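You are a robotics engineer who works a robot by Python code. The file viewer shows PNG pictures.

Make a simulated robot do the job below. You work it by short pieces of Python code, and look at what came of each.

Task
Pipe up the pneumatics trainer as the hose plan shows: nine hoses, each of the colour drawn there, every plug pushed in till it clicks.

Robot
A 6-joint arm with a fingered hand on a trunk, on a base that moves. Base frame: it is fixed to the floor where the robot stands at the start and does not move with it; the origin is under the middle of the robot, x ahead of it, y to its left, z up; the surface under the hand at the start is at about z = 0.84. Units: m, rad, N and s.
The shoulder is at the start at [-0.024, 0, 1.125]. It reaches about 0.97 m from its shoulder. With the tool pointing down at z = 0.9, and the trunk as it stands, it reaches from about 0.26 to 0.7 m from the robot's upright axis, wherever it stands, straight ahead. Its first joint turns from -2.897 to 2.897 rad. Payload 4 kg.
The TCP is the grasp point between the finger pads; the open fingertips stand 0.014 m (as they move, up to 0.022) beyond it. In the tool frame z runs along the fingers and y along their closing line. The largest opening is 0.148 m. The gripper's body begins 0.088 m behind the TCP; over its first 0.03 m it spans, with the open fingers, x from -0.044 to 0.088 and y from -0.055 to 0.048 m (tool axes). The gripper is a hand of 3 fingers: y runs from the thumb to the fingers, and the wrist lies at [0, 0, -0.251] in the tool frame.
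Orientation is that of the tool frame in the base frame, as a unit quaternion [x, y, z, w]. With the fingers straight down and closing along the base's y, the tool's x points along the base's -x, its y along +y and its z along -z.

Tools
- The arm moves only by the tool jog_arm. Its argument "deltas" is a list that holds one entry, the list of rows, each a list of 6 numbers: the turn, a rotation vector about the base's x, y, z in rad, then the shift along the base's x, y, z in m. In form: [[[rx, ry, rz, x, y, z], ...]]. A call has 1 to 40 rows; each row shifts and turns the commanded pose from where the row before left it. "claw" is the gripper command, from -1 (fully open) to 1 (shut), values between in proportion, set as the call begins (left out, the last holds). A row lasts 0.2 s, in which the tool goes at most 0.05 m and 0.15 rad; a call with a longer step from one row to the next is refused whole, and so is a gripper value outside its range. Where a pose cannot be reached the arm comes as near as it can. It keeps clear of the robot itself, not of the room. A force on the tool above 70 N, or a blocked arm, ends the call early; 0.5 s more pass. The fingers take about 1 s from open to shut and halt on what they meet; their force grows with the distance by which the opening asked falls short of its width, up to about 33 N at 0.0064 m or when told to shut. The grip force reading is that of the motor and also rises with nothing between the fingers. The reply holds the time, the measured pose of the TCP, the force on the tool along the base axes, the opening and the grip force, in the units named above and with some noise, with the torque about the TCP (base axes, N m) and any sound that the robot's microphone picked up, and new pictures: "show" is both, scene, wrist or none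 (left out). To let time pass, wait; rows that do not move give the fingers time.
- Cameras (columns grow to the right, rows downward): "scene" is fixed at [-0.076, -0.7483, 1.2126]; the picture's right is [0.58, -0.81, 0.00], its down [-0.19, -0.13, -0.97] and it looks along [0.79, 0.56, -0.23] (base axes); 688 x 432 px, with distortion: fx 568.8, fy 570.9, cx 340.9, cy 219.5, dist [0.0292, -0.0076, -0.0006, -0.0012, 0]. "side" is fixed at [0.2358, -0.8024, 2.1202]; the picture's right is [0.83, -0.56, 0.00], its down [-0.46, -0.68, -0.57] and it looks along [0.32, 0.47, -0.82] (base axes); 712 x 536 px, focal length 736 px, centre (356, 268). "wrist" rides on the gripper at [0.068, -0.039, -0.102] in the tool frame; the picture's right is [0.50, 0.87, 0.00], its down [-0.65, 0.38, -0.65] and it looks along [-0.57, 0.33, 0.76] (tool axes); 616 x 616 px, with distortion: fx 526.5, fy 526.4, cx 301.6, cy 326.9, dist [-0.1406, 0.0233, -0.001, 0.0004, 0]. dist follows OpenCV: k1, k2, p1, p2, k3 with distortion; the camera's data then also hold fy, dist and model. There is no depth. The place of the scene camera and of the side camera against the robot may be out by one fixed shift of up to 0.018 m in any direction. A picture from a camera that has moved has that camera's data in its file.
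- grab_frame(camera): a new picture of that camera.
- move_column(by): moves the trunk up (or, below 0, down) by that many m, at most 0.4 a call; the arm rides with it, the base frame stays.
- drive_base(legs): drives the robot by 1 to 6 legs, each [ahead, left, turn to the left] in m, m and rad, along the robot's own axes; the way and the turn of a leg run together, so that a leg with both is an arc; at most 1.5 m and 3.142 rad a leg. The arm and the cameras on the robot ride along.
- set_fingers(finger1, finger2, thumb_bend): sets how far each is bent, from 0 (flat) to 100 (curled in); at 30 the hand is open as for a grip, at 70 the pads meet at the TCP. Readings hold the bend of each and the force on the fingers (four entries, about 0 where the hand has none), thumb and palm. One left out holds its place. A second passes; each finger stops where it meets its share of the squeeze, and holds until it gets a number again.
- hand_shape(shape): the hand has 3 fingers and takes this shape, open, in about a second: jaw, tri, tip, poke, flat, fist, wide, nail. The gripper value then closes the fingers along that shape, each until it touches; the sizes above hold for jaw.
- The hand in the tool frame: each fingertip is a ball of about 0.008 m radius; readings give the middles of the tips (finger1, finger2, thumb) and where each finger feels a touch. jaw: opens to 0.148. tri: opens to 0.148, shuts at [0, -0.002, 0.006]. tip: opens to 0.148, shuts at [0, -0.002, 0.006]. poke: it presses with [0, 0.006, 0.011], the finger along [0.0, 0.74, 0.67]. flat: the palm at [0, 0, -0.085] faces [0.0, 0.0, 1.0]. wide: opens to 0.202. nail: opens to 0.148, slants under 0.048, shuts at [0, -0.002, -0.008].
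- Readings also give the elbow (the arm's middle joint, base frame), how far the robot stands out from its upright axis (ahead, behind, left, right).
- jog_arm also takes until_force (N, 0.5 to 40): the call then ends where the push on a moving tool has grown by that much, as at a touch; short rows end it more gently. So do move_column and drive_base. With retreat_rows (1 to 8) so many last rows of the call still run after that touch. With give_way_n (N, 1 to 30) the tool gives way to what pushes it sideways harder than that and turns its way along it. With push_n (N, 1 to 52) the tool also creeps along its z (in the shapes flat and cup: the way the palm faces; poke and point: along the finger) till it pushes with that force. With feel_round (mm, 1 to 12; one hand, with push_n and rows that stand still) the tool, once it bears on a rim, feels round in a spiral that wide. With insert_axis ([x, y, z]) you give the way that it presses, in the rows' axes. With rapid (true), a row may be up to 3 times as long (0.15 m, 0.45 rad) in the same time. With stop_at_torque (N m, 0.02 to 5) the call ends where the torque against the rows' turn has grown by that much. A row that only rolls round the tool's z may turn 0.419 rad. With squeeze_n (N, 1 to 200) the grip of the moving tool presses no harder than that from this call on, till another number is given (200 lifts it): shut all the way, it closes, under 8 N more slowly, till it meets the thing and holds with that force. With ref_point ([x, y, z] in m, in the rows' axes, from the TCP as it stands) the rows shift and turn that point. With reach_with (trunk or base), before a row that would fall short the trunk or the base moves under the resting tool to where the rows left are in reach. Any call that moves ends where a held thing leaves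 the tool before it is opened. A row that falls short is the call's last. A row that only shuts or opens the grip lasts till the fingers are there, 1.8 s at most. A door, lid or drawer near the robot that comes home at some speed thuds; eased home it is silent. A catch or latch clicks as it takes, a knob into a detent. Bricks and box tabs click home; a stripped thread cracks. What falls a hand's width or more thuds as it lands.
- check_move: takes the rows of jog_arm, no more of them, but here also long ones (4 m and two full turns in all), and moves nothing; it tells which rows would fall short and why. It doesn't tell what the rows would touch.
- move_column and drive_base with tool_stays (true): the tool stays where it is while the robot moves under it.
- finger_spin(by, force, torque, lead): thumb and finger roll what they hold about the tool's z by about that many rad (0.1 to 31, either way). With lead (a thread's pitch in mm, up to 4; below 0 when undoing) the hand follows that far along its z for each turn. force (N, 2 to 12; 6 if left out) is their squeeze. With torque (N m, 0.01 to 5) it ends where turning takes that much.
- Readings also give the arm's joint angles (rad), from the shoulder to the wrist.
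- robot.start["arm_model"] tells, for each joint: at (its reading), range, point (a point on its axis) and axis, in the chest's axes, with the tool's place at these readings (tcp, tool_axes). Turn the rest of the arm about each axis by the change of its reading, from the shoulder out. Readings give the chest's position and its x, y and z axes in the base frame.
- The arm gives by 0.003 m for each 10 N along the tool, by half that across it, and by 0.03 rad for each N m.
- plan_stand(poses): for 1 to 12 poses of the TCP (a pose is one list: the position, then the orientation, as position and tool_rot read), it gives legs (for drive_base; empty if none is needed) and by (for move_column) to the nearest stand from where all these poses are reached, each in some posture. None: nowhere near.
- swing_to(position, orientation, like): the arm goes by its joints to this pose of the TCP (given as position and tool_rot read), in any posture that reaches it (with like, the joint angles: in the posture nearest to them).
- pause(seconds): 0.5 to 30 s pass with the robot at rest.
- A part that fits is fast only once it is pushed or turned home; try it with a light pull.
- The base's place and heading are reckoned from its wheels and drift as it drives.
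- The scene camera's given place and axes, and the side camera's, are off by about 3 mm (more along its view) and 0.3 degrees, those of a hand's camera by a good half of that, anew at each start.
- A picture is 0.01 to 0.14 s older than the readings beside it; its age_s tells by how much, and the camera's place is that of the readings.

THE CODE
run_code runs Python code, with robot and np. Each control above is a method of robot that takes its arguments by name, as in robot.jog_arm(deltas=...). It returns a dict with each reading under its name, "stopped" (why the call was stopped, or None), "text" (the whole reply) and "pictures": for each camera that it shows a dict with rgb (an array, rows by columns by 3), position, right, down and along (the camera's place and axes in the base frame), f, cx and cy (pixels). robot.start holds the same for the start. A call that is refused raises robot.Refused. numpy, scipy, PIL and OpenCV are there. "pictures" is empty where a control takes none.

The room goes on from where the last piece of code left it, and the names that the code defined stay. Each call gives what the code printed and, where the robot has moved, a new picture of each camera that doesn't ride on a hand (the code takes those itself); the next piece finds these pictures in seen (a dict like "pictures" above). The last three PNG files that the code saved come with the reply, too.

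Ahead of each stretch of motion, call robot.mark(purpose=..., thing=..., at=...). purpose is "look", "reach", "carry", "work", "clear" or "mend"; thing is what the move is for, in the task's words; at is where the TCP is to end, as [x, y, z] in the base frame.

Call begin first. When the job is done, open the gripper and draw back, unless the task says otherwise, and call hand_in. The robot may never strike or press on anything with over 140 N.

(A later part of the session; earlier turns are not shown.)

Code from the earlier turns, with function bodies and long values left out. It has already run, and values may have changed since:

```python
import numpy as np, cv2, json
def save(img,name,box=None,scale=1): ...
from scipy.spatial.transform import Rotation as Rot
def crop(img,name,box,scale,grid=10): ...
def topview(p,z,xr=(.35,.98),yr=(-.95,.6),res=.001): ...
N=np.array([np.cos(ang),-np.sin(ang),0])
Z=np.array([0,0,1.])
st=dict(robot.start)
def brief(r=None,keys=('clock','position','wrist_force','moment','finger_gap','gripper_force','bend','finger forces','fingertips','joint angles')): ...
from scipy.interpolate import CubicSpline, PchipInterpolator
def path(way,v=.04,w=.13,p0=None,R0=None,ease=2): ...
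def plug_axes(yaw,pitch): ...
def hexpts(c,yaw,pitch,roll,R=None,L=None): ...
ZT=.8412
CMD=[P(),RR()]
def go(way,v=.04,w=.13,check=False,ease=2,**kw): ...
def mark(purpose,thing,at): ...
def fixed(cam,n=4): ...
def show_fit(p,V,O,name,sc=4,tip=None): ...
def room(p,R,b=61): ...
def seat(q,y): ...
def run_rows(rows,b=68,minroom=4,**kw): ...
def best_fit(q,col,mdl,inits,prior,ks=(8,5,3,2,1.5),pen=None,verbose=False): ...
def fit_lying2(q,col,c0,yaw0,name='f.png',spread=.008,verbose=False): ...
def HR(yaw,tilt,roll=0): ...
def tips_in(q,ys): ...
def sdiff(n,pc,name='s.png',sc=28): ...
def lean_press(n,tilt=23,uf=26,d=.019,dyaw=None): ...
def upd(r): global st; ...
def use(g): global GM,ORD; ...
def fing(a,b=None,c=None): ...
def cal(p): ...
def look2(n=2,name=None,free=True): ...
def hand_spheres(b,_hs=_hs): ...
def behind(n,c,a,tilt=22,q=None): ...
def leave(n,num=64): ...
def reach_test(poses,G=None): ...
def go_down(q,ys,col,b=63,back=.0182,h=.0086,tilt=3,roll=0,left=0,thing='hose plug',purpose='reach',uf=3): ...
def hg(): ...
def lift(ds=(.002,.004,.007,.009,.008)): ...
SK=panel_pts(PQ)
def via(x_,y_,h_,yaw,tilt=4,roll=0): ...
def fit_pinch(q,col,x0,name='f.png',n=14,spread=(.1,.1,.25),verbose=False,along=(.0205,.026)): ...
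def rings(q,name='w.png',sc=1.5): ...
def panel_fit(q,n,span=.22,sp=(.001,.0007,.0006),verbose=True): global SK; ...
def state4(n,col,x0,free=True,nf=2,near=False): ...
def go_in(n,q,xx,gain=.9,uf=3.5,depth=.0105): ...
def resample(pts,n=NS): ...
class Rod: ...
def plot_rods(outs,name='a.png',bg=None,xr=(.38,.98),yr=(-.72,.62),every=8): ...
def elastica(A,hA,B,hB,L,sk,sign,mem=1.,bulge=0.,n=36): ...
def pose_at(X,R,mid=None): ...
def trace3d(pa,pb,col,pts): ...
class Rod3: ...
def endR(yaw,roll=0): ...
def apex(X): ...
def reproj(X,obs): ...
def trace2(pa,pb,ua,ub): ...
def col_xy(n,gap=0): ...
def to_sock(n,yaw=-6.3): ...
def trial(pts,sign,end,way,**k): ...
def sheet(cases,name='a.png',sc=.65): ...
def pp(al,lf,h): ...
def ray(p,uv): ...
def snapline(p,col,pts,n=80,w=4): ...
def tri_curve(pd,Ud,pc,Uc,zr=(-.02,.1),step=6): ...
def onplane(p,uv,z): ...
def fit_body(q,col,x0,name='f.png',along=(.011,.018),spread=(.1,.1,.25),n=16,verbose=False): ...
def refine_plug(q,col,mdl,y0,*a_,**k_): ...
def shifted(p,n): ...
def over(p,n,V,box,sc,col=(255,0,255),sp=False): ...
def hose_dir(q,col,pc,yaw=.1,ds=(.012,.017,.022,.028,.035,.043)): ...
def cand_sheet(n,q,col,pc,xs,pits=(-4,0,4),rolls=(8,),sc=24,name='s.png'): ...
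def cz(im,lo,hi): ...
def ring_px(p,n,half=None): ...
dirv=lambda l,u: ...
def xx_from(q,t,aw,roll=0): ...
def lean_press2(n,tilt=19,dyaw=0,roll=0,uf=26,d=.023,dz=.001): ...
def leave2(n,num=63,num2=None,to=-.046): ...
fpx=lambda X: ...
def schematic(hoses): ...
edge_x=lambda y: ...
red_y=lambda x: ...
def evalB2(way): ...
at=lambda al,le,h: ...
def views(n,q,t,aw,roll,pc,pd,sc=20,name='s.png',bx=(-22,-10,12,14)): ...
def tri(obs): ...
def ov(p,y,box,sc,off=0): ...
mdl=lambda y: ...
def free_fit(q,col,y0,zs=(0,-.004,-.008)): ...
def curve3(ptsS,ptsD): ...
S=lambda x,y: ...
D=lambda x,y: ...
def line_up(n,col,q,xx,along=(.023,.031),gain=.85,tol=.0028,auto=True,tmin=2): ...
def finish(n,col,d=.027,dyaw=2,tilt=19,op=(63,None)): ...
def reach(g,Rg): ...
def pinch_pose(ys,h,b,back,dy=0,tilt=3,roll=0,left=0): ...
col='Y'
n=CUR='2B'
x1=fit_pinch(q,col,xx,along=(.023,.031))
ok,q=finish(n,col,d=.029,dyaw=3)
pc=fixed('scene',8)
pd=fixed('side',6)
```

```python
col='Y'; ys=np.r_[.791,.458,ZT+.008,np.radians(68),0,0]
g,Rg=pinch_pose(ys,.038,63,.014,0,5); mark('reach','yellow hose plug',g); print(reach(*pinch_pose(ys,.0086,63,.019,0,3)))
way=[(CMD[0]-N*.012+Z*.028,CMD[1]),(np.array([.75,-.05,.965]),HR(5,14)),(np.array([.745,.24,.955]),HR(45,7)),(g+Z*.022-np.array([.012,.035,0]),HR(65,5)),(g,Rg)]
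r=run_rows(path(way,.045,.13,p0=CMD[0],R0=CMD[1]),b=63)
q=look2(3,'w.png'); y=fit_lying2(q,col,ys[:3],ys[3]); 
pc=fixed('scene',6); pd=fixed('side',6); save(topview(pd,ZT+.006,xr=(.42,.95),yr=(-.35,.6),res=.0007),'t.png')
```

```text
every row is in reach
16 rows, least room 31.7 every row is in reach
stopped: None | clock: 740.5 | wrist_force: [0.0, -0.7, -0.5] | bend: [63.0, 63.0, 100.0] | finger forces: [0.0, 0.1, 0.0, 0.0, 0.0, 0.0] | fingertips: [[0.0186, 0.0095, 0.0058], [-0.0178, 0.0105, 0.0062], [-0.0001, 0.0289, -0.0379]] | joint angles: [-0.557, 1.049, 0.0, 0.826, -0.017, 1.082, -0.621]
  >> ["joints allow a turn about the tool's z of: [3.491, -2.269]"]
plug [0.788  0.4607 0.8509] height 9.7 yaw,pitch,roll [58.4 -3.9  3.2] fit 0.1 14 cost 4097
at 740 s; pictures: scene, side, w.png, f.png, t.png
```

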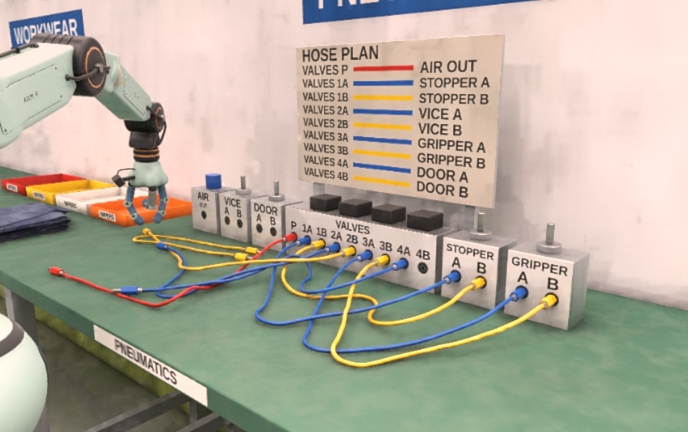

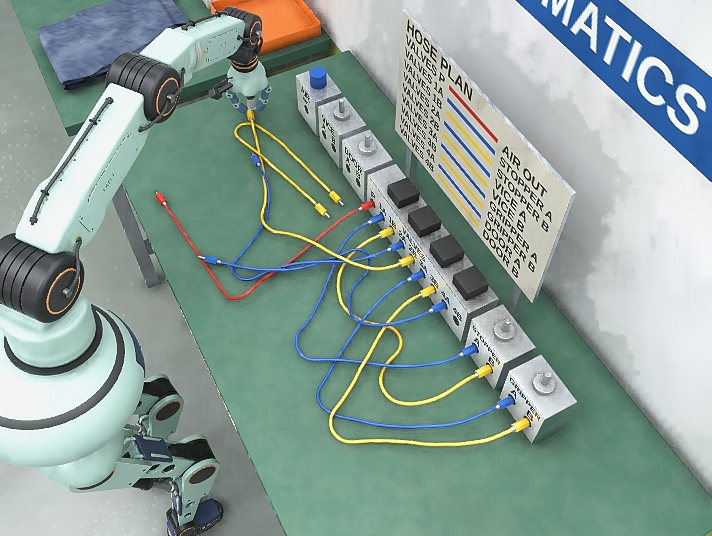

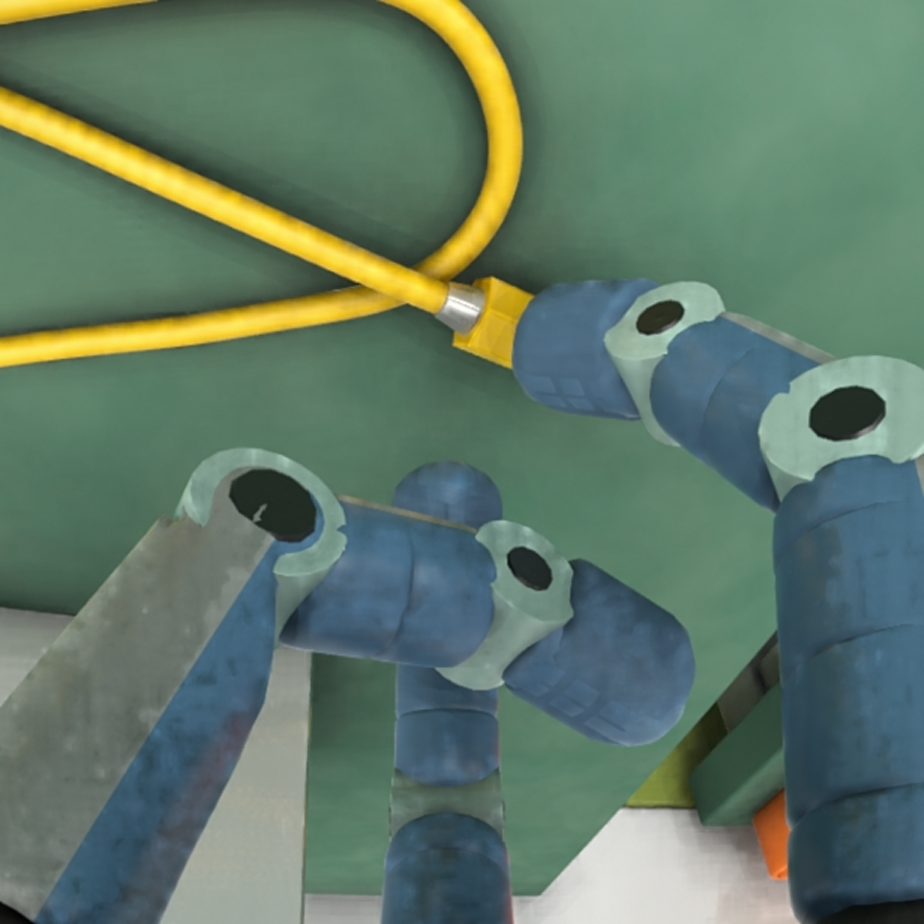

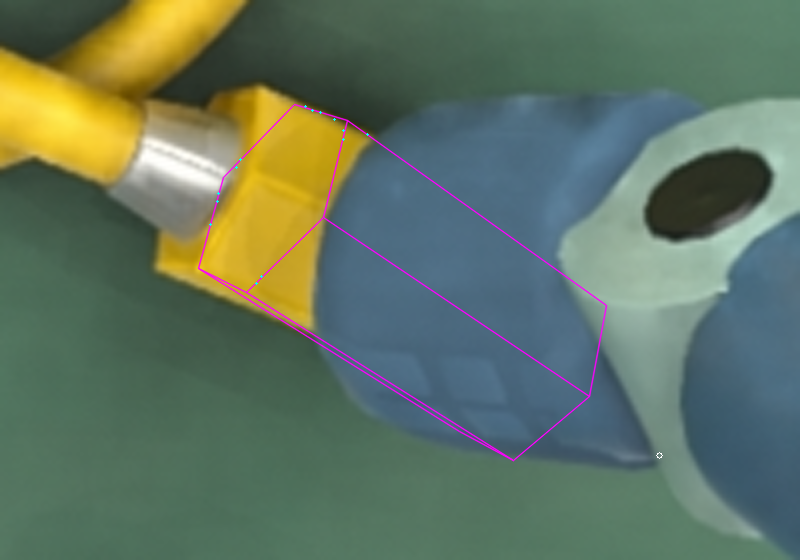

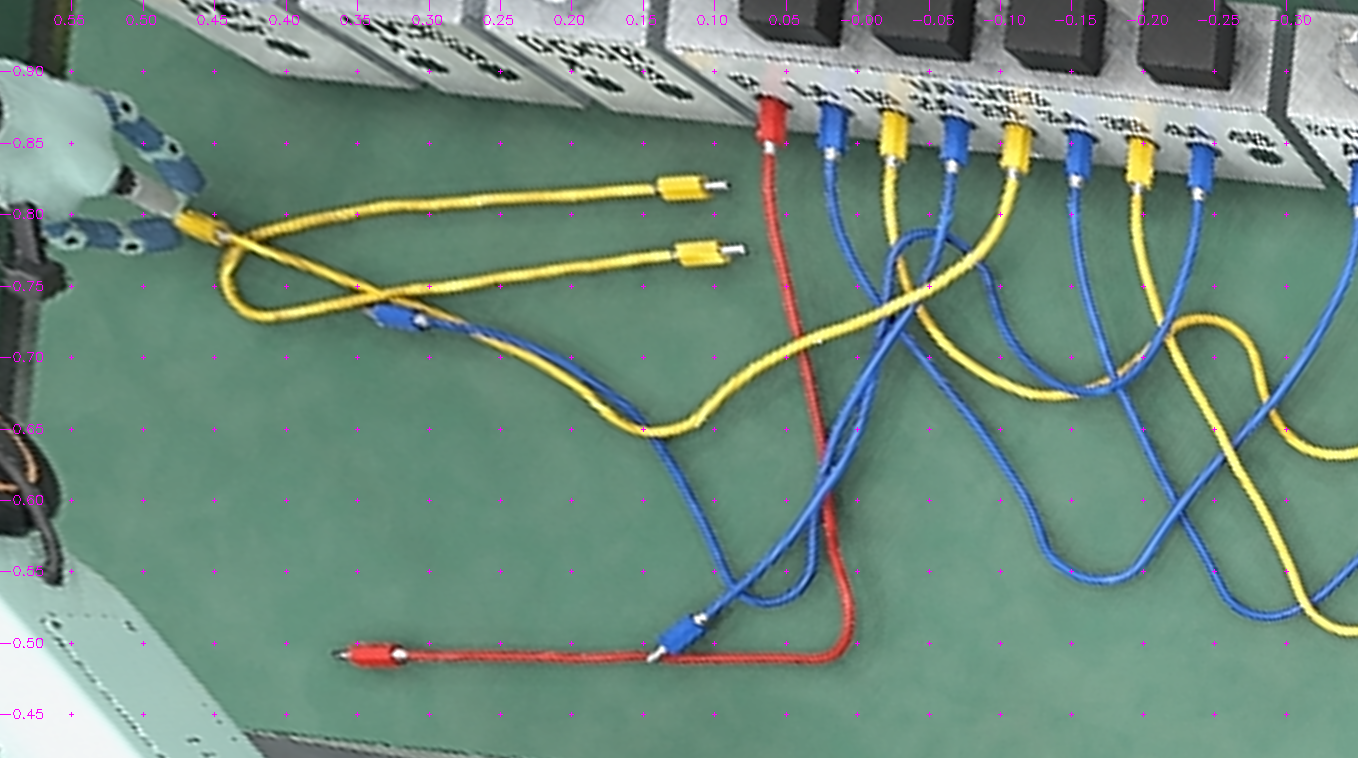

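```python
Xc=onplane(q,np.array([443,299])/1.5,ZT+.0092); Xh=onplane(q,np.array([300,238])/1.5,ZT+.008); yaw=np.arctan2(*(Xc-Xh)[1::-1]); print(Xc,Xh,np.degrees(yaw))
y0=np.r_[Xc+plug_axes(yaw,0)[0]*.022-Z*.0012,yaw,-.06,0]
y=fit_lying2(q,col,y0[:3],yaw,spread=.002); ys=seat(q,y); a_,b_,_=plug_axes(ys[3],0)
for uv,h in (((200,330),.003),((330,308),.003),((380,297),.003),((440,265),.003),((480,228),.003),((503,170),.003),((497,90),.003),((443,299),.0092),((400,282),.009),((300,238),.008)):
    X=onplane(q,np.array(uv)/1.5,ZT+h); print(uv,X.round(4),((X-ys[:3])@np.array([a_,b_]).T*1e3).round(1))
```

```text
[0.7784 0.4385 0.8504] [0.7689 0.4115 0.8492] 70.65500932959283
plug [0.7902 0.462  0.8456] height 4.4 yaw,pitch,roll [63.4 -1.6 -6.4] fit 0.14 27 cost 4184
   seated [0.7882 0.4609 0.8489] axis height 7.7
(200, 330) [0.7927 0.3916 0.8442] [-59.9 -35.2]
(330, 308) [0.7858 0.4174 0.8442] [-40.  -17.4]
(380, 297) [0.7825 0.427  0.8442] [-32.9 -10.2]
(440, 265) [0.7746 0.4379 0.8442] [-26.7   1.8]
(480, 228) [0.7663 0.4443 0.8442] [-24.7  12.1]
(503, 170) [0.7548 0.4467 0.8442] [-27.7  23.4]
(497, 90) [0.7411 0.4432 0.8442] [-37.   34.1]
(443, 299) [0.7784 0.4385 0.8504] [-24.4  -1.4]
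(400, 282) [0.7757 0.4301 0.8502] [-33.2  -2.7]
(300, 238) [0.7689 0.4115 0.8492] [-52.8  -5. ]
at 740 s; pictures: f.png
```

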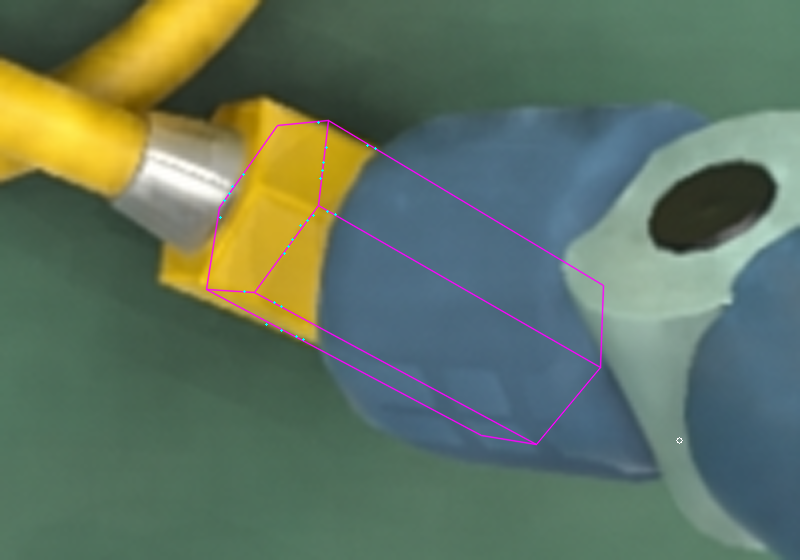

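```python
a0=plug_axes(yaw,0)[0]; mdl=lambda y: hexpts(y[:3],y[3],y[4],y[5])
def edge_fit(q,col,y0,name='f.png',ks=(3,2,1.5)):
    res=[]
    for da in (-.002,0,.002):
        for ro in (0,.17,-.17):
            b=best_fit(q,col,mdl,[y0+np.r_[plug_axes(y0[3],0)[0]*da,0,0,ro]],lambda y:np.tile([(y[2]-y0[2])/.001*.13,(y[3]-y0[3])/.03*.13,(y[4]-y0[4])/.03*.13],9),ks=ks)
            if b is not None: res.append((len(b[1][1])/(.1+b[1][2]),b[1]))
    y,O,md,sd=max(res,key=lambda t:t[0])[1]; show_fit(q,mdl(y),O,name); print('edge fit',(y[:3]*1e3).round(1),np.degrees(y[3:]).round(1),round(md,2),len(O)); return y
y=edge_fit(q,col,np.r_[Xc[:2]+a0[:2]*.0205,ZT+.008,yaw,-.06,0]); ys=seat(q,y); a_,b_,_=plug_axes(ys[3],0)
for uv,h in (((200,330),.003),((330,308),.003),((380,297),.003),((440,265),.003),((480,228),.003),((503,170),.003),((497,90),.003),((443,299),.0092),((400,282),.009),((300,238),.008)):
    X=onplane(q,np.array(uv)/1.5,ZT+h); print(uv,((X-ys[:3])@np.array([a_,b_]).T*1e3).round(1))
```

```text
edge fit [786.8 456.9 846.9] [69.6 -1.4 -9.1] 0.07 57
   seated [0.7855 0.4563 0.849 ] axis height 7.8
(200, 330) [-58.1 -29.3]
(330, 308) [-36.4 -13.8]
(380, 297) [-28.5  -7.4]
(440, 265) [-21.1   3.8]
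(480, 228) [-18.   13.9]
(503, 170) [-19.8  25.5]
(497, 90) [-27.8  37.1]
(443, 299) [-19.2   0.5]
(400, 282) [-28.    0.1]
(300, 238) [-47.8  -0.1]
at 740 s; pictures: f.png
```

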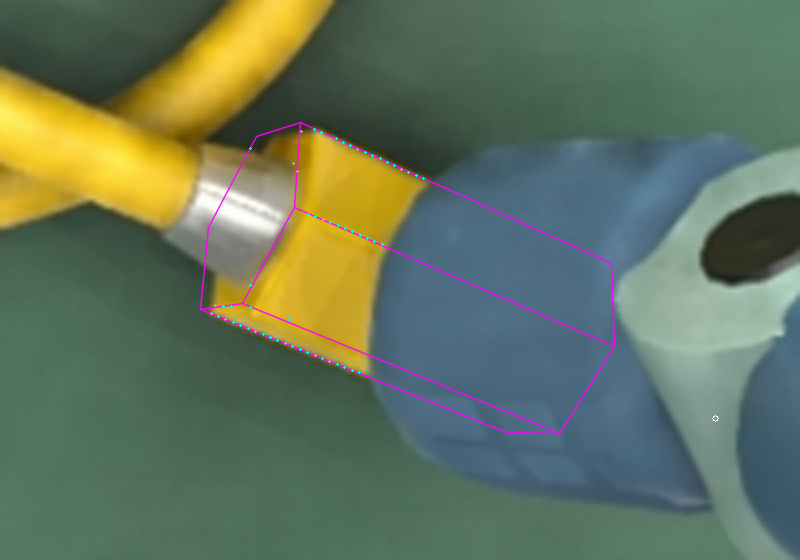

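```python
ys[:2]+=a_[:2]*.0013; off=(CMD[0]-q['B'])*.4
g1,Rg=pinch_pose(ys,.0097,63,.0075,0,3,left=.0005); g2,_=pinch_pose(ys,.0092,63,.0205,0,3)
mark('reach','yellow hose plug',g2)
go([(g1+off+Z*.012,Rg),(g1+off,Rg)],v=.006,w=.05,until_force=3,ease=1)
r=go([(g2+off,Rg)],v=.004,w=.05,until_force=3,ease=1); brief(keys=('clock','wrist_force','finger forces','bend'))
q=look2(3,'w.png',free=False); y2=edge_fit(q,col,ys,ks=(6,4,3,2,1.5)); y2=seat(q,y2); tips_in(q,y2)
```

```text
stopped: None | clock: 743.4 | wrist_force: [-0.2, 0.7, 0.2] | finger forces: [0.0, 0.1, 0.0, 0.0, 0.1, 0.0] | bend: [63.0, 64.0, 100.0]
  >> ["joints allow a turn about the tool's z of: [3.665, -2.269]"]
edge fit [787.1 458.1 845.8] [70.7 -4.9 -9.2] 0.04 96
   seated [0.7839 0.4564 0.8498] axis height 8.6
   tips (along,left,height) [[-16.4, 15.6, 8.6], [-18.2, -20.5, 10.1]]
at 743 s; pictures: scene, side, w.png, f.png
```

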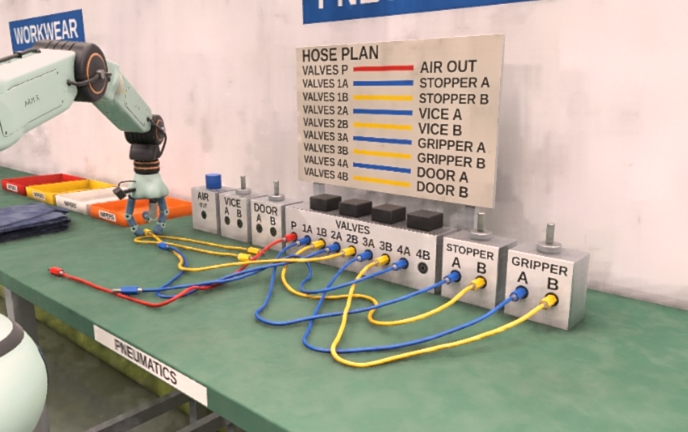

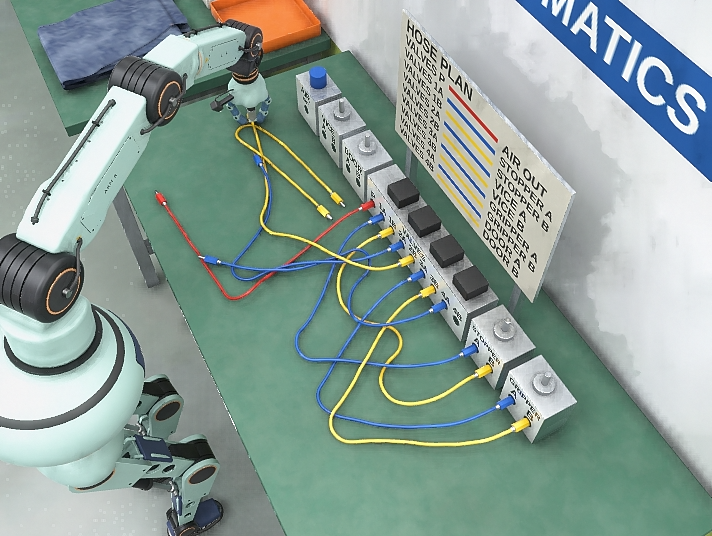

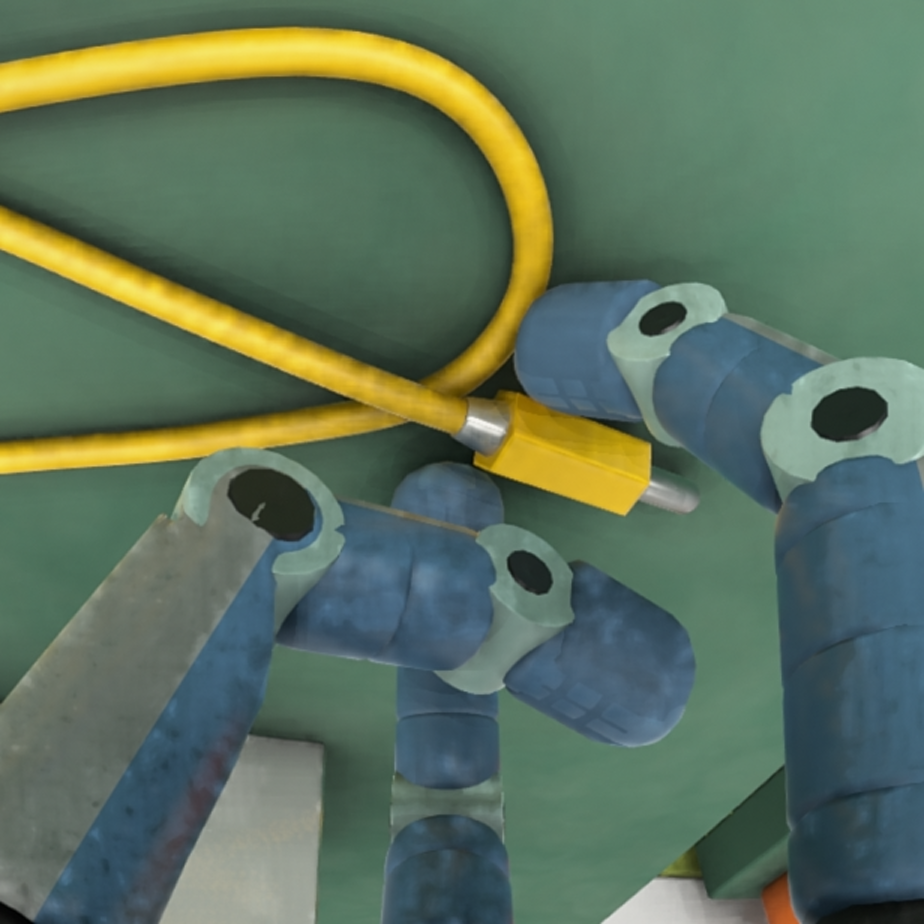

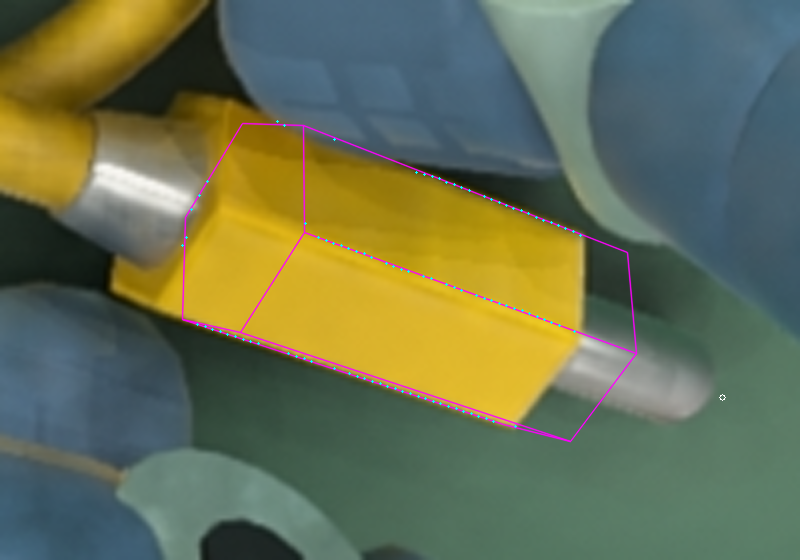

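```python
y3=edge_fit(q,col,np.r_[y2[:2]-a_[:2]*.005,ZT+.0082,y2[3],-.07,y2[5]],ks=(4,3,2,1.5)); y3=seat(q,y3); tips_in(q,y3); a_,b_,_=plug_axes(y3[3],0)
for uv,h in (((200,443),.003),((340,420),.003),((455,380),.003),((505,330),.003),((530,270),.003),((530,200),.003),((465,417),.0095),((380,390),.009),((200,315),.008)):
    X=onplane(q,np.array(uv)/1.5,ZT+h); print(uv,((X-y3[:3])@np.array([a_,b_]).T*1e3).round(1))
```

```text
edge fit [784.  453.1 847.5] [69.8 -6.2  1.2] 0.05 112
   seated [0.7824 0.4523 0.8497] axis height 8.5
   tips (along,left,height) [[-12.3, 15.3, 8.6], [-13.5, -20.8, 10.1]]
(200, 443) [-56.  -31.3]
(340, 420) [-36.  -15.4]
(455, 380) [-22.4   1.1]
(505, 330) [-20.1  13.2]
(530, 270) [-22.3  24. ]
(530, 200) [-28.5  33.4]
(465, 417) [-19.8  -0.8]
(380, 390) [-34.4  -2.7]
(200, 315) [-64.2  -3.4]
at 743 s; pictures: f.png
```

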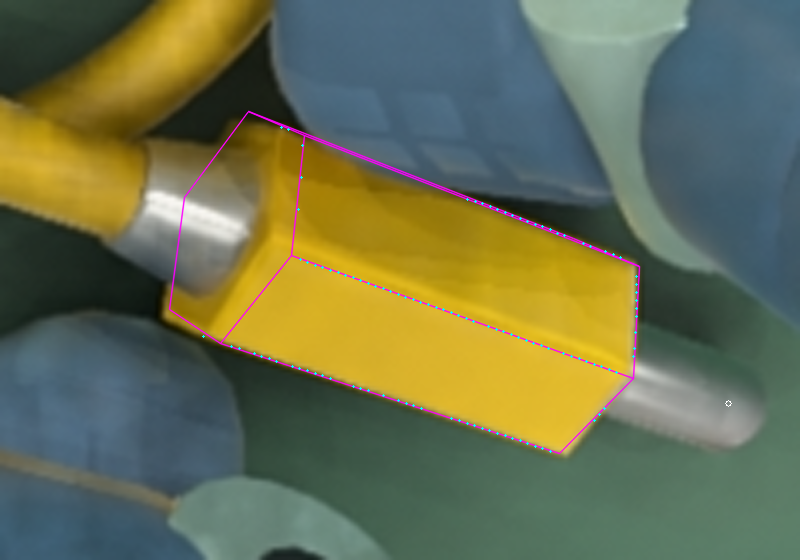

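```python
mark('reach','yellow hose plug',CMD[0]+a_*.012)
go([(CMD[0]+a_*.007+b_*.0015,CMD[1])],.004,.05,ease=1); fing(68.5); print(st['fingertips'],hg(),st['finger forces'])
r=go([(CMD[0]+a_*.006+Z*.002,CMD[1]),(CMD[0]+a_*.022-Z*.0003,CMD[1])],.006,.05,ease=1); brief(keys=('clock','wrist_force','finger forces','bend'))
fing(63.5)
q=look2(3,'w.png'); y3=edge_fit(q,col,np.r_[y3[:2]+a_[:2]*.021,ZT+.0078,y3[3],-.04,-.1],ks=(6,4,3,2,1.5)); y3=seat(q,y3); tips_in(q,y3)
```

```text
[[0.0117, 0.0059, 0.0069], [-0.0126, 0.005, 0.0071], [-0.0001, 0.0289, -0.0379]] 12.2 [12.2, 12.4, 0.0, 0.1, 0.0, 0.1]
stopped: None | clock: 746.8 | wrist_force: [-0.5, -2.8, 7.1] | finger forces: [12.9, 12.9, 0.0, 0.0, 0.1, 0.1] | bend: [68.0, 67.0, 100.0]
  >> ['touch: [[0.0045, 0.0066, 0.0084], [-0.0069, 0.0064, 0.0084], -]', "joints allow a turn about the tool's z of: [3.491, -2.269]"]
edge fit [789.8 472.  846. ] [70.8 -2.6 -9. ] 0.05 106
   seated [0.7873 0.471  0.8493] axis height 8.1
   tips (along,left,height) [[-3.4, 17.4, 9.3], [-4.2, -20.9, 8.8]]
at 748 s; pictures: scene, side, w.png, f.png
```

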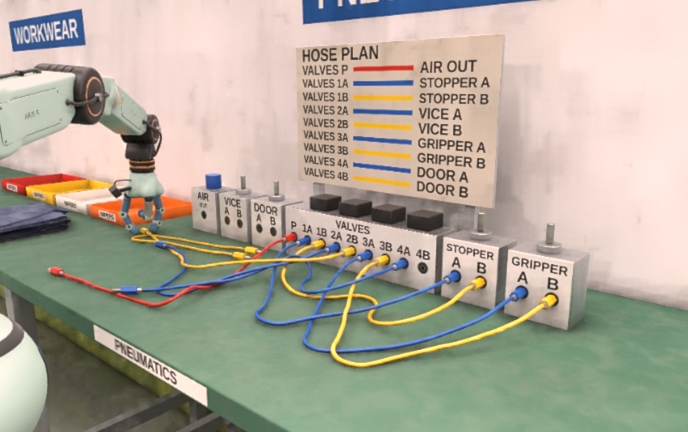

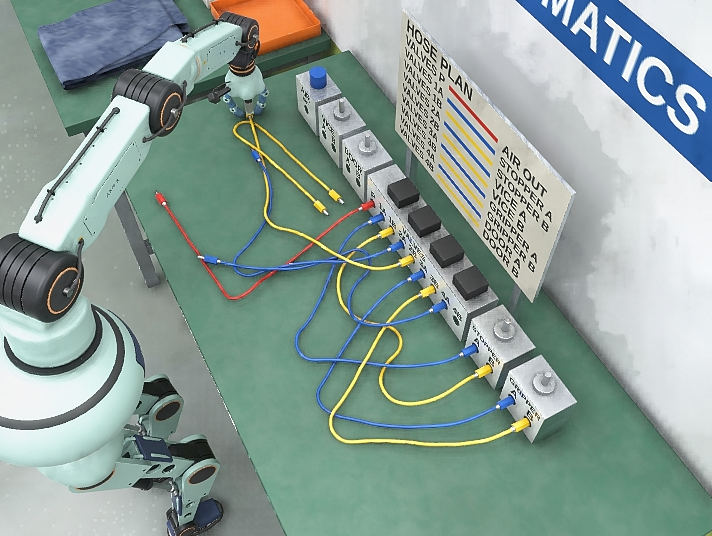

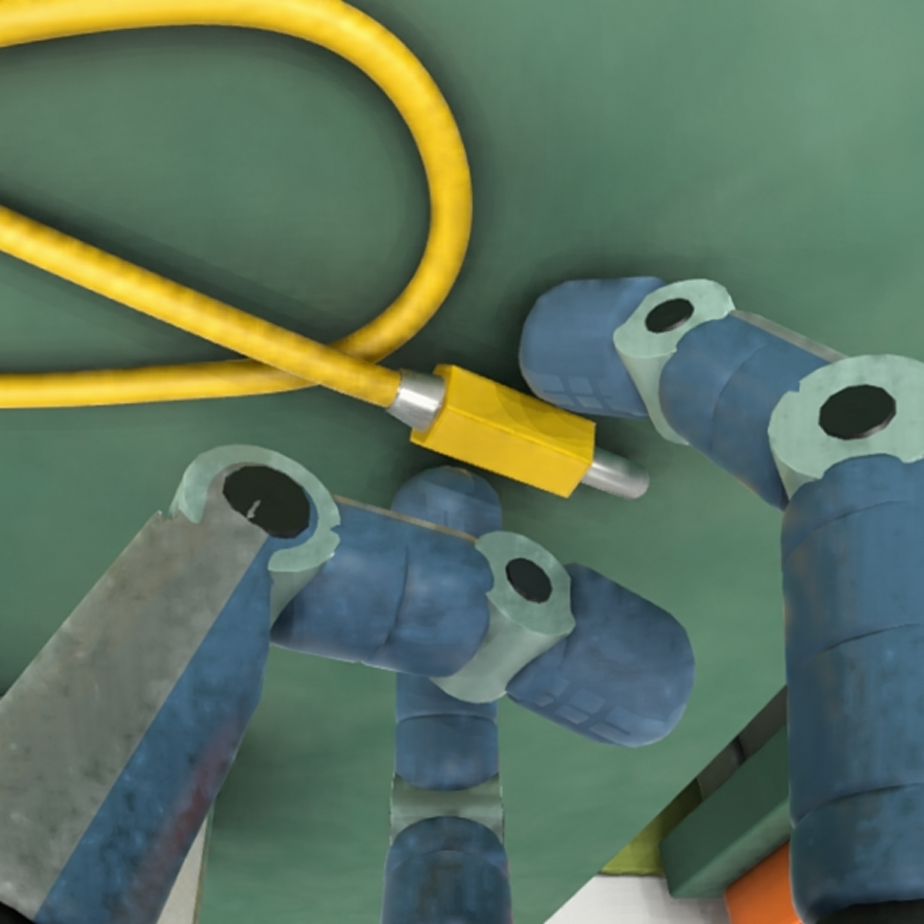

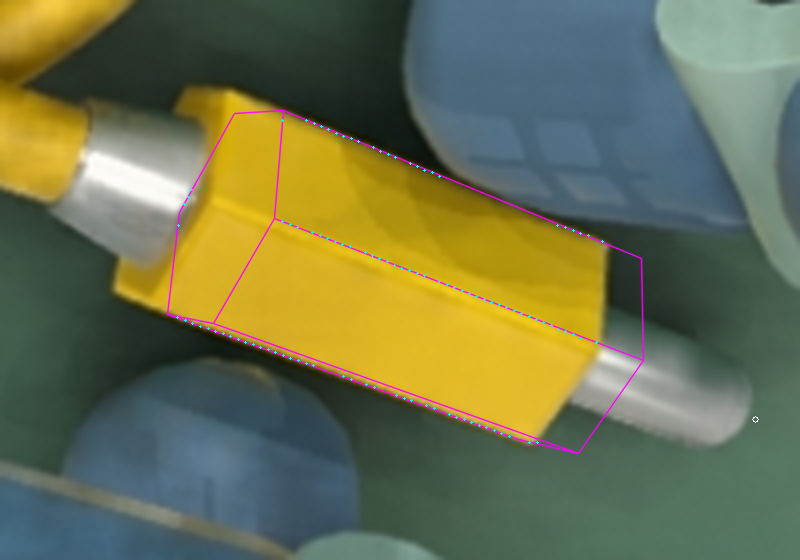

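```python
y3=edge_fit(q,col,np.r_[y3[:2]-a_[:2]*.003,ZT+.0075,y3[3],-.05,-.1],ks=(4,3,2,1.5)); y3=seat(q,y3); tips_in(q,y3); a_,b_,_=plug_axes(y3[3],0)
for uv,h in (((100,388),.003),((240,378),.003),((365,345),.003),((420,300),.003),((448,240),.003),((447,150),.003),((395,390),.0092),((300,353),.009),((150,280),.008)):
    X=onplane(q,np.array(uv)/1.5,ZT+h); print(uv,((X-y3[:3])@np.array([a_,b_]).T*1e3).round(1))
```

```text
edge fit [786.6 468.1 848.2] [71.8 -1.2  1.3] 0.05 149
   seated [0.7864 0.468  0.8485] axis height 7.3
   tips (along,left,height) [[0.1, 17.6, 9.3], [-1.4, -20.7, 8.8]]
(100, 388) [-64.1 -24. ]
(240, 378) [-43.1 -12.1]
(365, 345) [-26.9   2.5]
(420, 300) [-22.5  13.7]
(448, 240) [-23.2  24.5]
(447, 150) [-29.6  36.3]
(395, 390) [-20.6   0.5]
(300, 353) [-36.6   0.4]
(150, 280) [-60.8   2.3]
at 748 s; pictures: f.png
```

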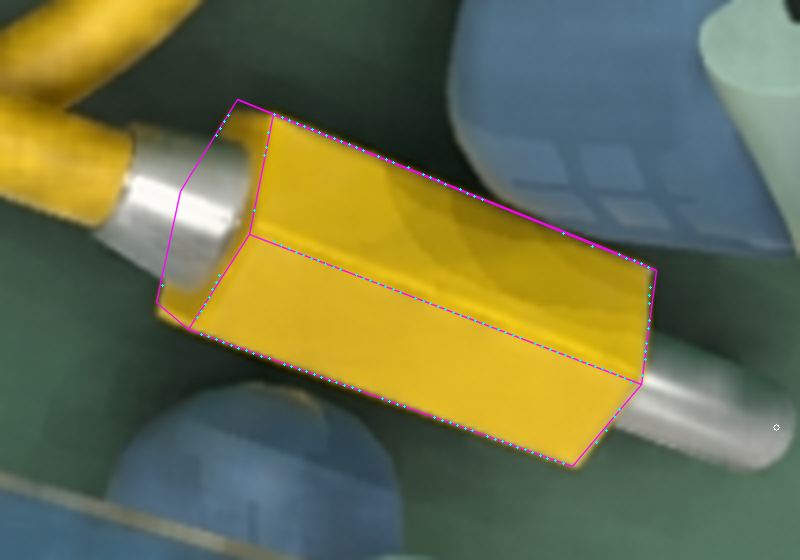

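```python
mid=np.array(st['fingertips'])[:2].mean(0); T0=CMD[0]+CMD[1]@mid; R1=HR(np.degrees(y3[3]),10)
p1=T0-a_*.0035+b_*.0012+Z*.0003-R1@mid; mark('reach','yellow hose plug',p1)
go([(p1,R1)],.004,.06,ease=1,until_force=3); fing(68.5); print(st['fingertips'],hg(),st['finger forces'],st['wrist_force'])
mark('carry','yellow plug to VICE B',SK['VB']-N*.04)
lift((.001,.002,.004,.006,.006))
q=look2(3,'w.png'); aw=plug_axes(y3[3],-.03)[0]; x0=xx_from(q,q['T']+q['Rt']@np.array(st['fingertips'])[:2].mean(0)+aw*.039,aw,0)
xx=fit_body(q,col,x0,along=(.005,.013),spread=(.05,.08,.2))
```

```text
[[0.012, 0.0055, 0.007], [-0.0124, 0.0048, 0.0072], [-0.0001, 0.0289, -0.0379]] 12.2 [10.7, 10.6, 0.0, 0.0, 0.1, 0.0] [-0.9, 0.0, 2.6]
stopped: None | clock: 751.7 | position: [0.7828, 0.4514, 0.8738] | wrist_force: [0.2, 0.4, -0.3] | bend: [67.0, 69.0, 100.0] | finger forces: [3.1, 3.1, 0.0, 0.0, 0.0, 0.0] | fingertips: [[0.0137, 0.0041, 0.0059], [-0.0105, 0.0044, 0.0063], [-0.0001, 0.0289, -0.0379]]
  >> ['touch: [[0.0083, 0.0057, 0.0125], [-0.0049, 0.0066, 0.0126], -]', "joints allow a turn about the tool's z of: [3.665, -2.269]"]
half gap 12.1
   body fit: along,left,up [ 5.7 -0.3 -7.2] yaw,pitch,roll [-0.8  2.9 -1.9] fit 0.08 64 cost 2123 sd [0.1 0.1 0.2 0.2 0.3 0.6]
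at 752 s; pictures: scene, side, w.png, f.png
```

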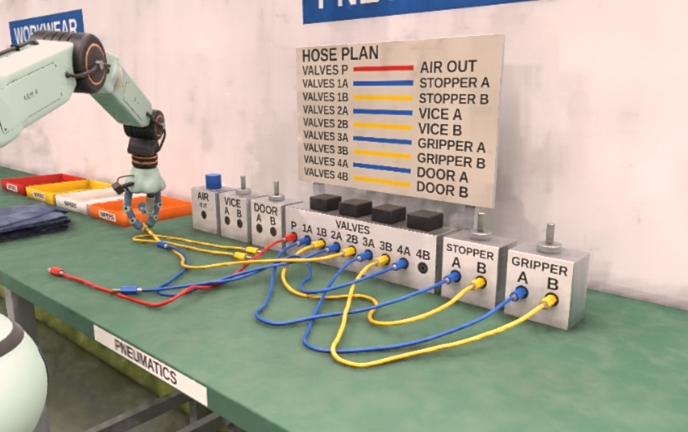

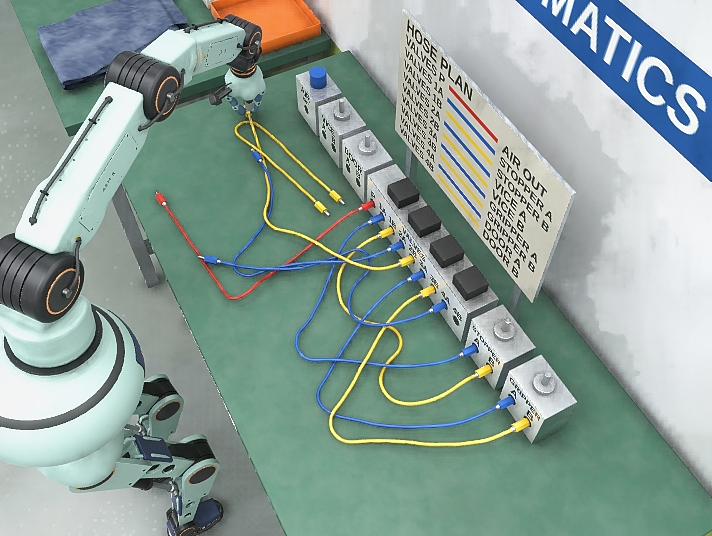

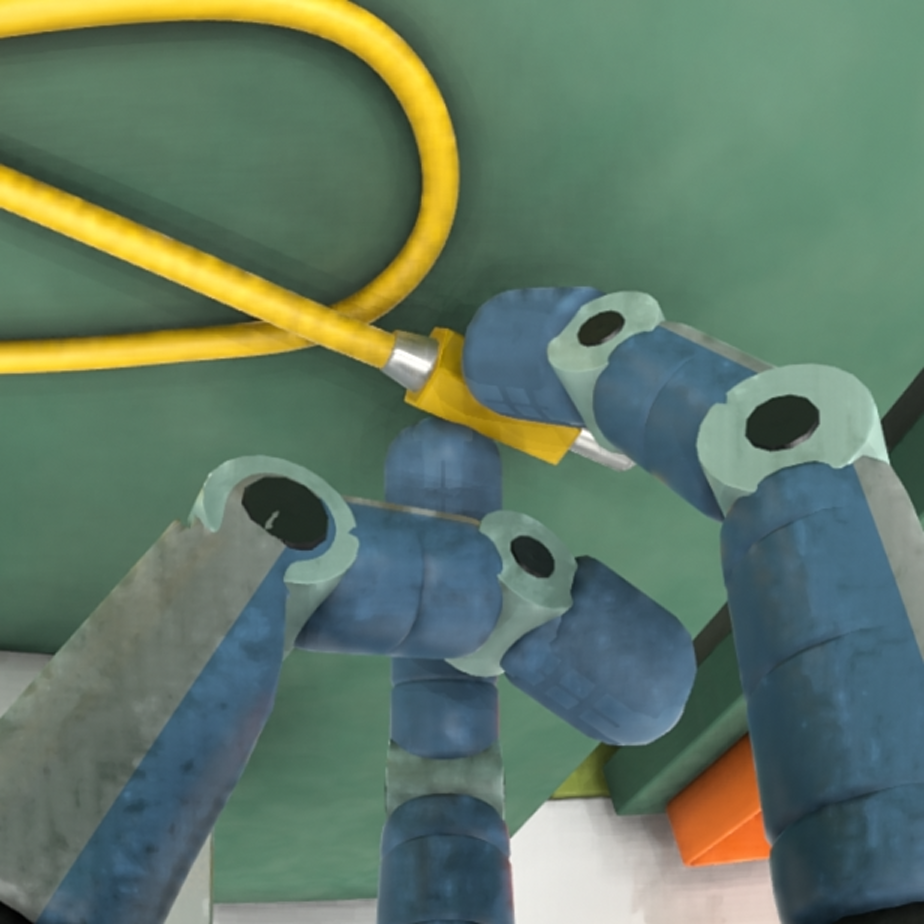

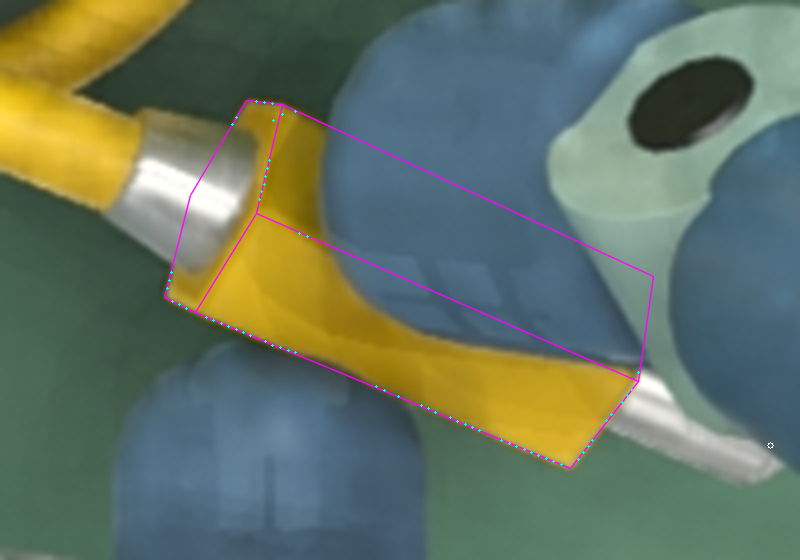

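```python
d=-b_*.024+a_*.010; yn=y3+np.r_[d,0,0,0]
for tl in (3,5,7):
    g,Rg=pinch_pose(yn,.0086,63,.020,0,tl); rv=Rot.from_matrix(Rg@CMD[1].T).as_rotvec(); print(tl,room(g,Rg,63),robot.check_move(deltas=[[[*rv,*(g-CMD[0])]]])['text'][:90])
h=(CMD[0]+CMD[1]@np.array(st['fingertips'])[:2].mean(0))[2]-ZT; mark('mend','yellow hose plug',CMD[0]+d-Z*(h-.0155))
r=go([(CMD[0]+d*.7-Z*.002,CMD[1]),(CMD[0]+d-Z*(h-.0155),CMD[1])],.008,.05,ease=1); brief(keys=('clock','wrist_force','finger forces','bend'))
fing(63)
q=look2(3,'w.png'); y4=edge_fit(q,col,np.r_[yn[:2]-a_[:2]*.002,ZT+.0072,y3[3]-.05,-.02,0],ks=(9,6,4,3,2,1.5)); y4=seat(q,y4); tips_in(q,y4)
```

```text
3 (np.float64(50.3), 19) every row is in reach
fingertips at the last pose, as now bent (base frame): [[0.793, 0.45
5 (np.float64(50.0), 19) every row is in reach
fingertips at the last pose, as now bent (base frame): [[0.793, 0.45
7 (np.float64(49.6), 19) every row is in reach
fingertips at the last pose, as now bent (base frame): [[0.793, 0.45
stopped: None | clock: 753.1 | wrist_force: [-1.1, -0.5, 0.0] | finger forces: [1.9, 1.6, 0.0, 0.0, 0.1, 0.0] | bend: [67.0, 66.0, 100.0]
  >> ['touch: [[0.0044, 0.0067, 0.0103], [-0.0077, 0.0103, 0.0144], -]', "joints allow a turn about the tool's z of: [3.665, -2.269]"]
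edge fit [812.2 465.8 847.8] [69.2 -0.2  3.5] 0.07 128
   seated [0.8117 0.4656 0.8484] axis height 7.2
   tips (along,left,height) [[-1.7, 17.5, 15.9], [0.3, -17.9, 15.2]]
at 754 s; pictures: scene, side, w.png, f.png
```

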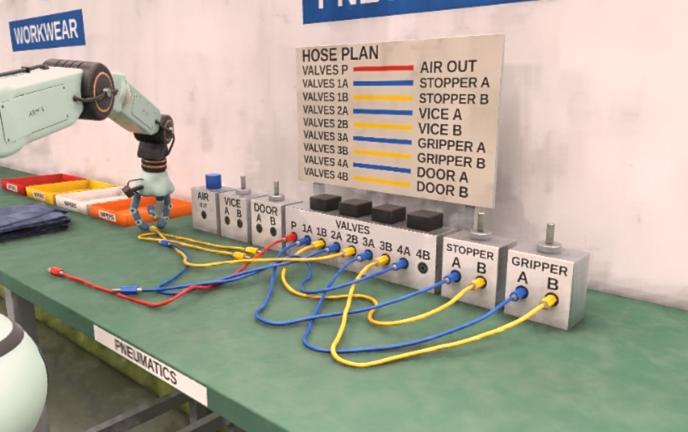

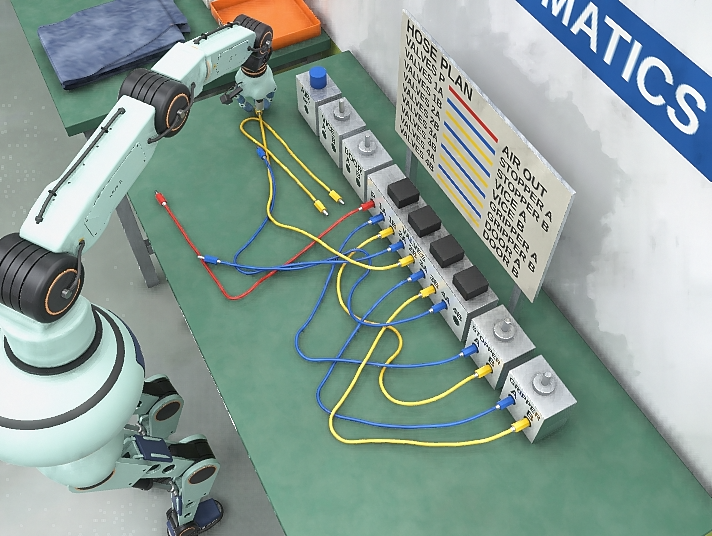

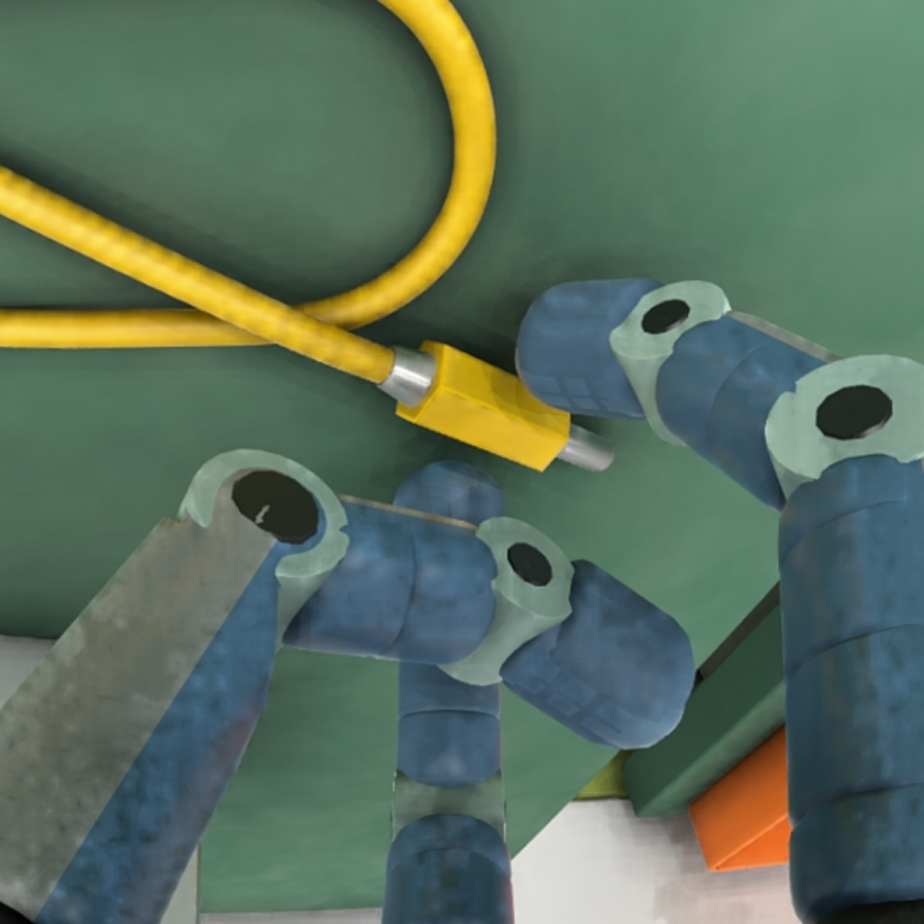

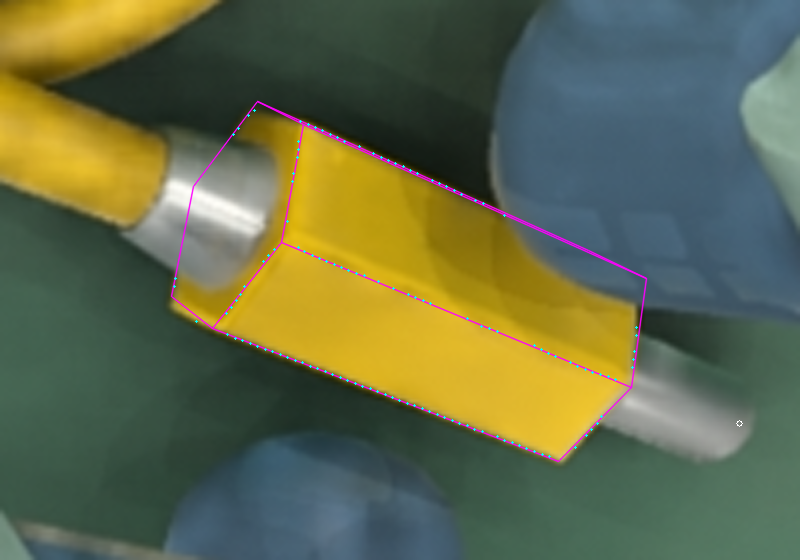

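```python
a_,b_,_=plug_axes(y4[3],0); Yc=[]
for uv,h in (((50,328),.003),((180,327),.003),((320,317),.003),((380,298),.003),((430,260),.003),((465,200),.003),((474,120),.003),((385,366),.0085),((280,323),.0085),((150,255),.008)):
    X=onplane(q,np.array(uv)/1.5,ZT+h); Yc.append((X-y4[:3])@np.array([a_,b_]).T*1e3); print(uv,Yc[-1].round(1))
Yc=np.array(Yc[:7]); s_=np.r_[0,np.cumsum(np.linalg.norm(np.diff(Yc,axis=0),axis=1))]; C=PchipInterpolator(s_,Yc)(np.linspace(0,s_[-1],200))
for s in (23,25,28):
  for dy in (0,-10,-20):
    r_=np.radians(dy); tl=np.array([-s-9.1*np.sin(r_),9.1*np.cos(r_)]); tr=np.array([-s+9.1*np.sin(r_),-9.1*np.cos(r_)])
    hh=[max(8.7,2.9+np.sqrt(max(0,11.4**2-np.linalg.norm(C-t_,axis=1).min()**2))) for t_ in (tl,tr)]; print(s,dy,np.round(hh,1))
```

```text
(50, 328) [-70.3 -19.4]
(180, 327) [-51.9 -10.6]
(320, 317) [-32.7   0.9]
(380, 298) [-25.8   8.4]
(430, 260) [-22.2  18. ]
(465, 200) [-22.9  29. ]
(474, 120) [-28.5  39.7]
(385, 366) [-20.8   0.3]
(280, 323) [-39.5   0.3]
(150, 255) [-60.7   2.4]
23 0 [14.1  8.7]
23 -10 [13.7  8.7]
23 -20 [13.1  8.7]
25 0 [14.3  8.7]
25 -10 [14.2  8.7]
25 -20 [13.8  8.7]
28 0 [14.1  8.7]
28 -10 [14.3  8.8]
28 -20 [14.3 10.5]
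at 754 s; pictures: none, as the robot has not moved
```

```python
g,Rg=pinch_pose(y4,.0096,63,.0300,10,4,3); off=(CMD[0]-q['B'])*.4; mark('reach','yellow hose plug',g)
mid=np.array(st['fingertips'])[:2].mean(0)
go([(CMD[0]*.55+g*.45+Z*.007,HR(np.degrees(y4[3])+5,7,1.5)),(g+off+Z*.008,Rg),(g+off,Rg)],v=.007,w=.06,until_force=3,ease=1); brief(keys=('clock','wrist_force','finger forces','bend'))
q=look2(3,'w.png',free=False); y5=edge_fit(q,col,y4,ks=(6,4,3,2,1.5)); y5=seat(q,y5); tips_in(q,y5)
```

```text
stopped: None | clock: 756.4 | wrist_force: [-0.8, 1.5, -0.6] | finger forces: [0.0, 0.1, 0.1, 0.1, 0.0, 0.1] | bend: [63.0, 63.0, 100.0]
  >> ["joints allow a turn about the tool's z of: [3.84, -2.094]"]
edge fit [810.5 462.6 850.7] [67.7 -2.9  1.4] 0.07 137
   seated [0.8118 0.4637 0.8489] axis height 7.7
   tips (along,left,height) [[-32.8, 17.4, 10.0], [-24.8, -17.8, 7.8]]
at 756 s; pictures: scene, side, w.png, f.png
```

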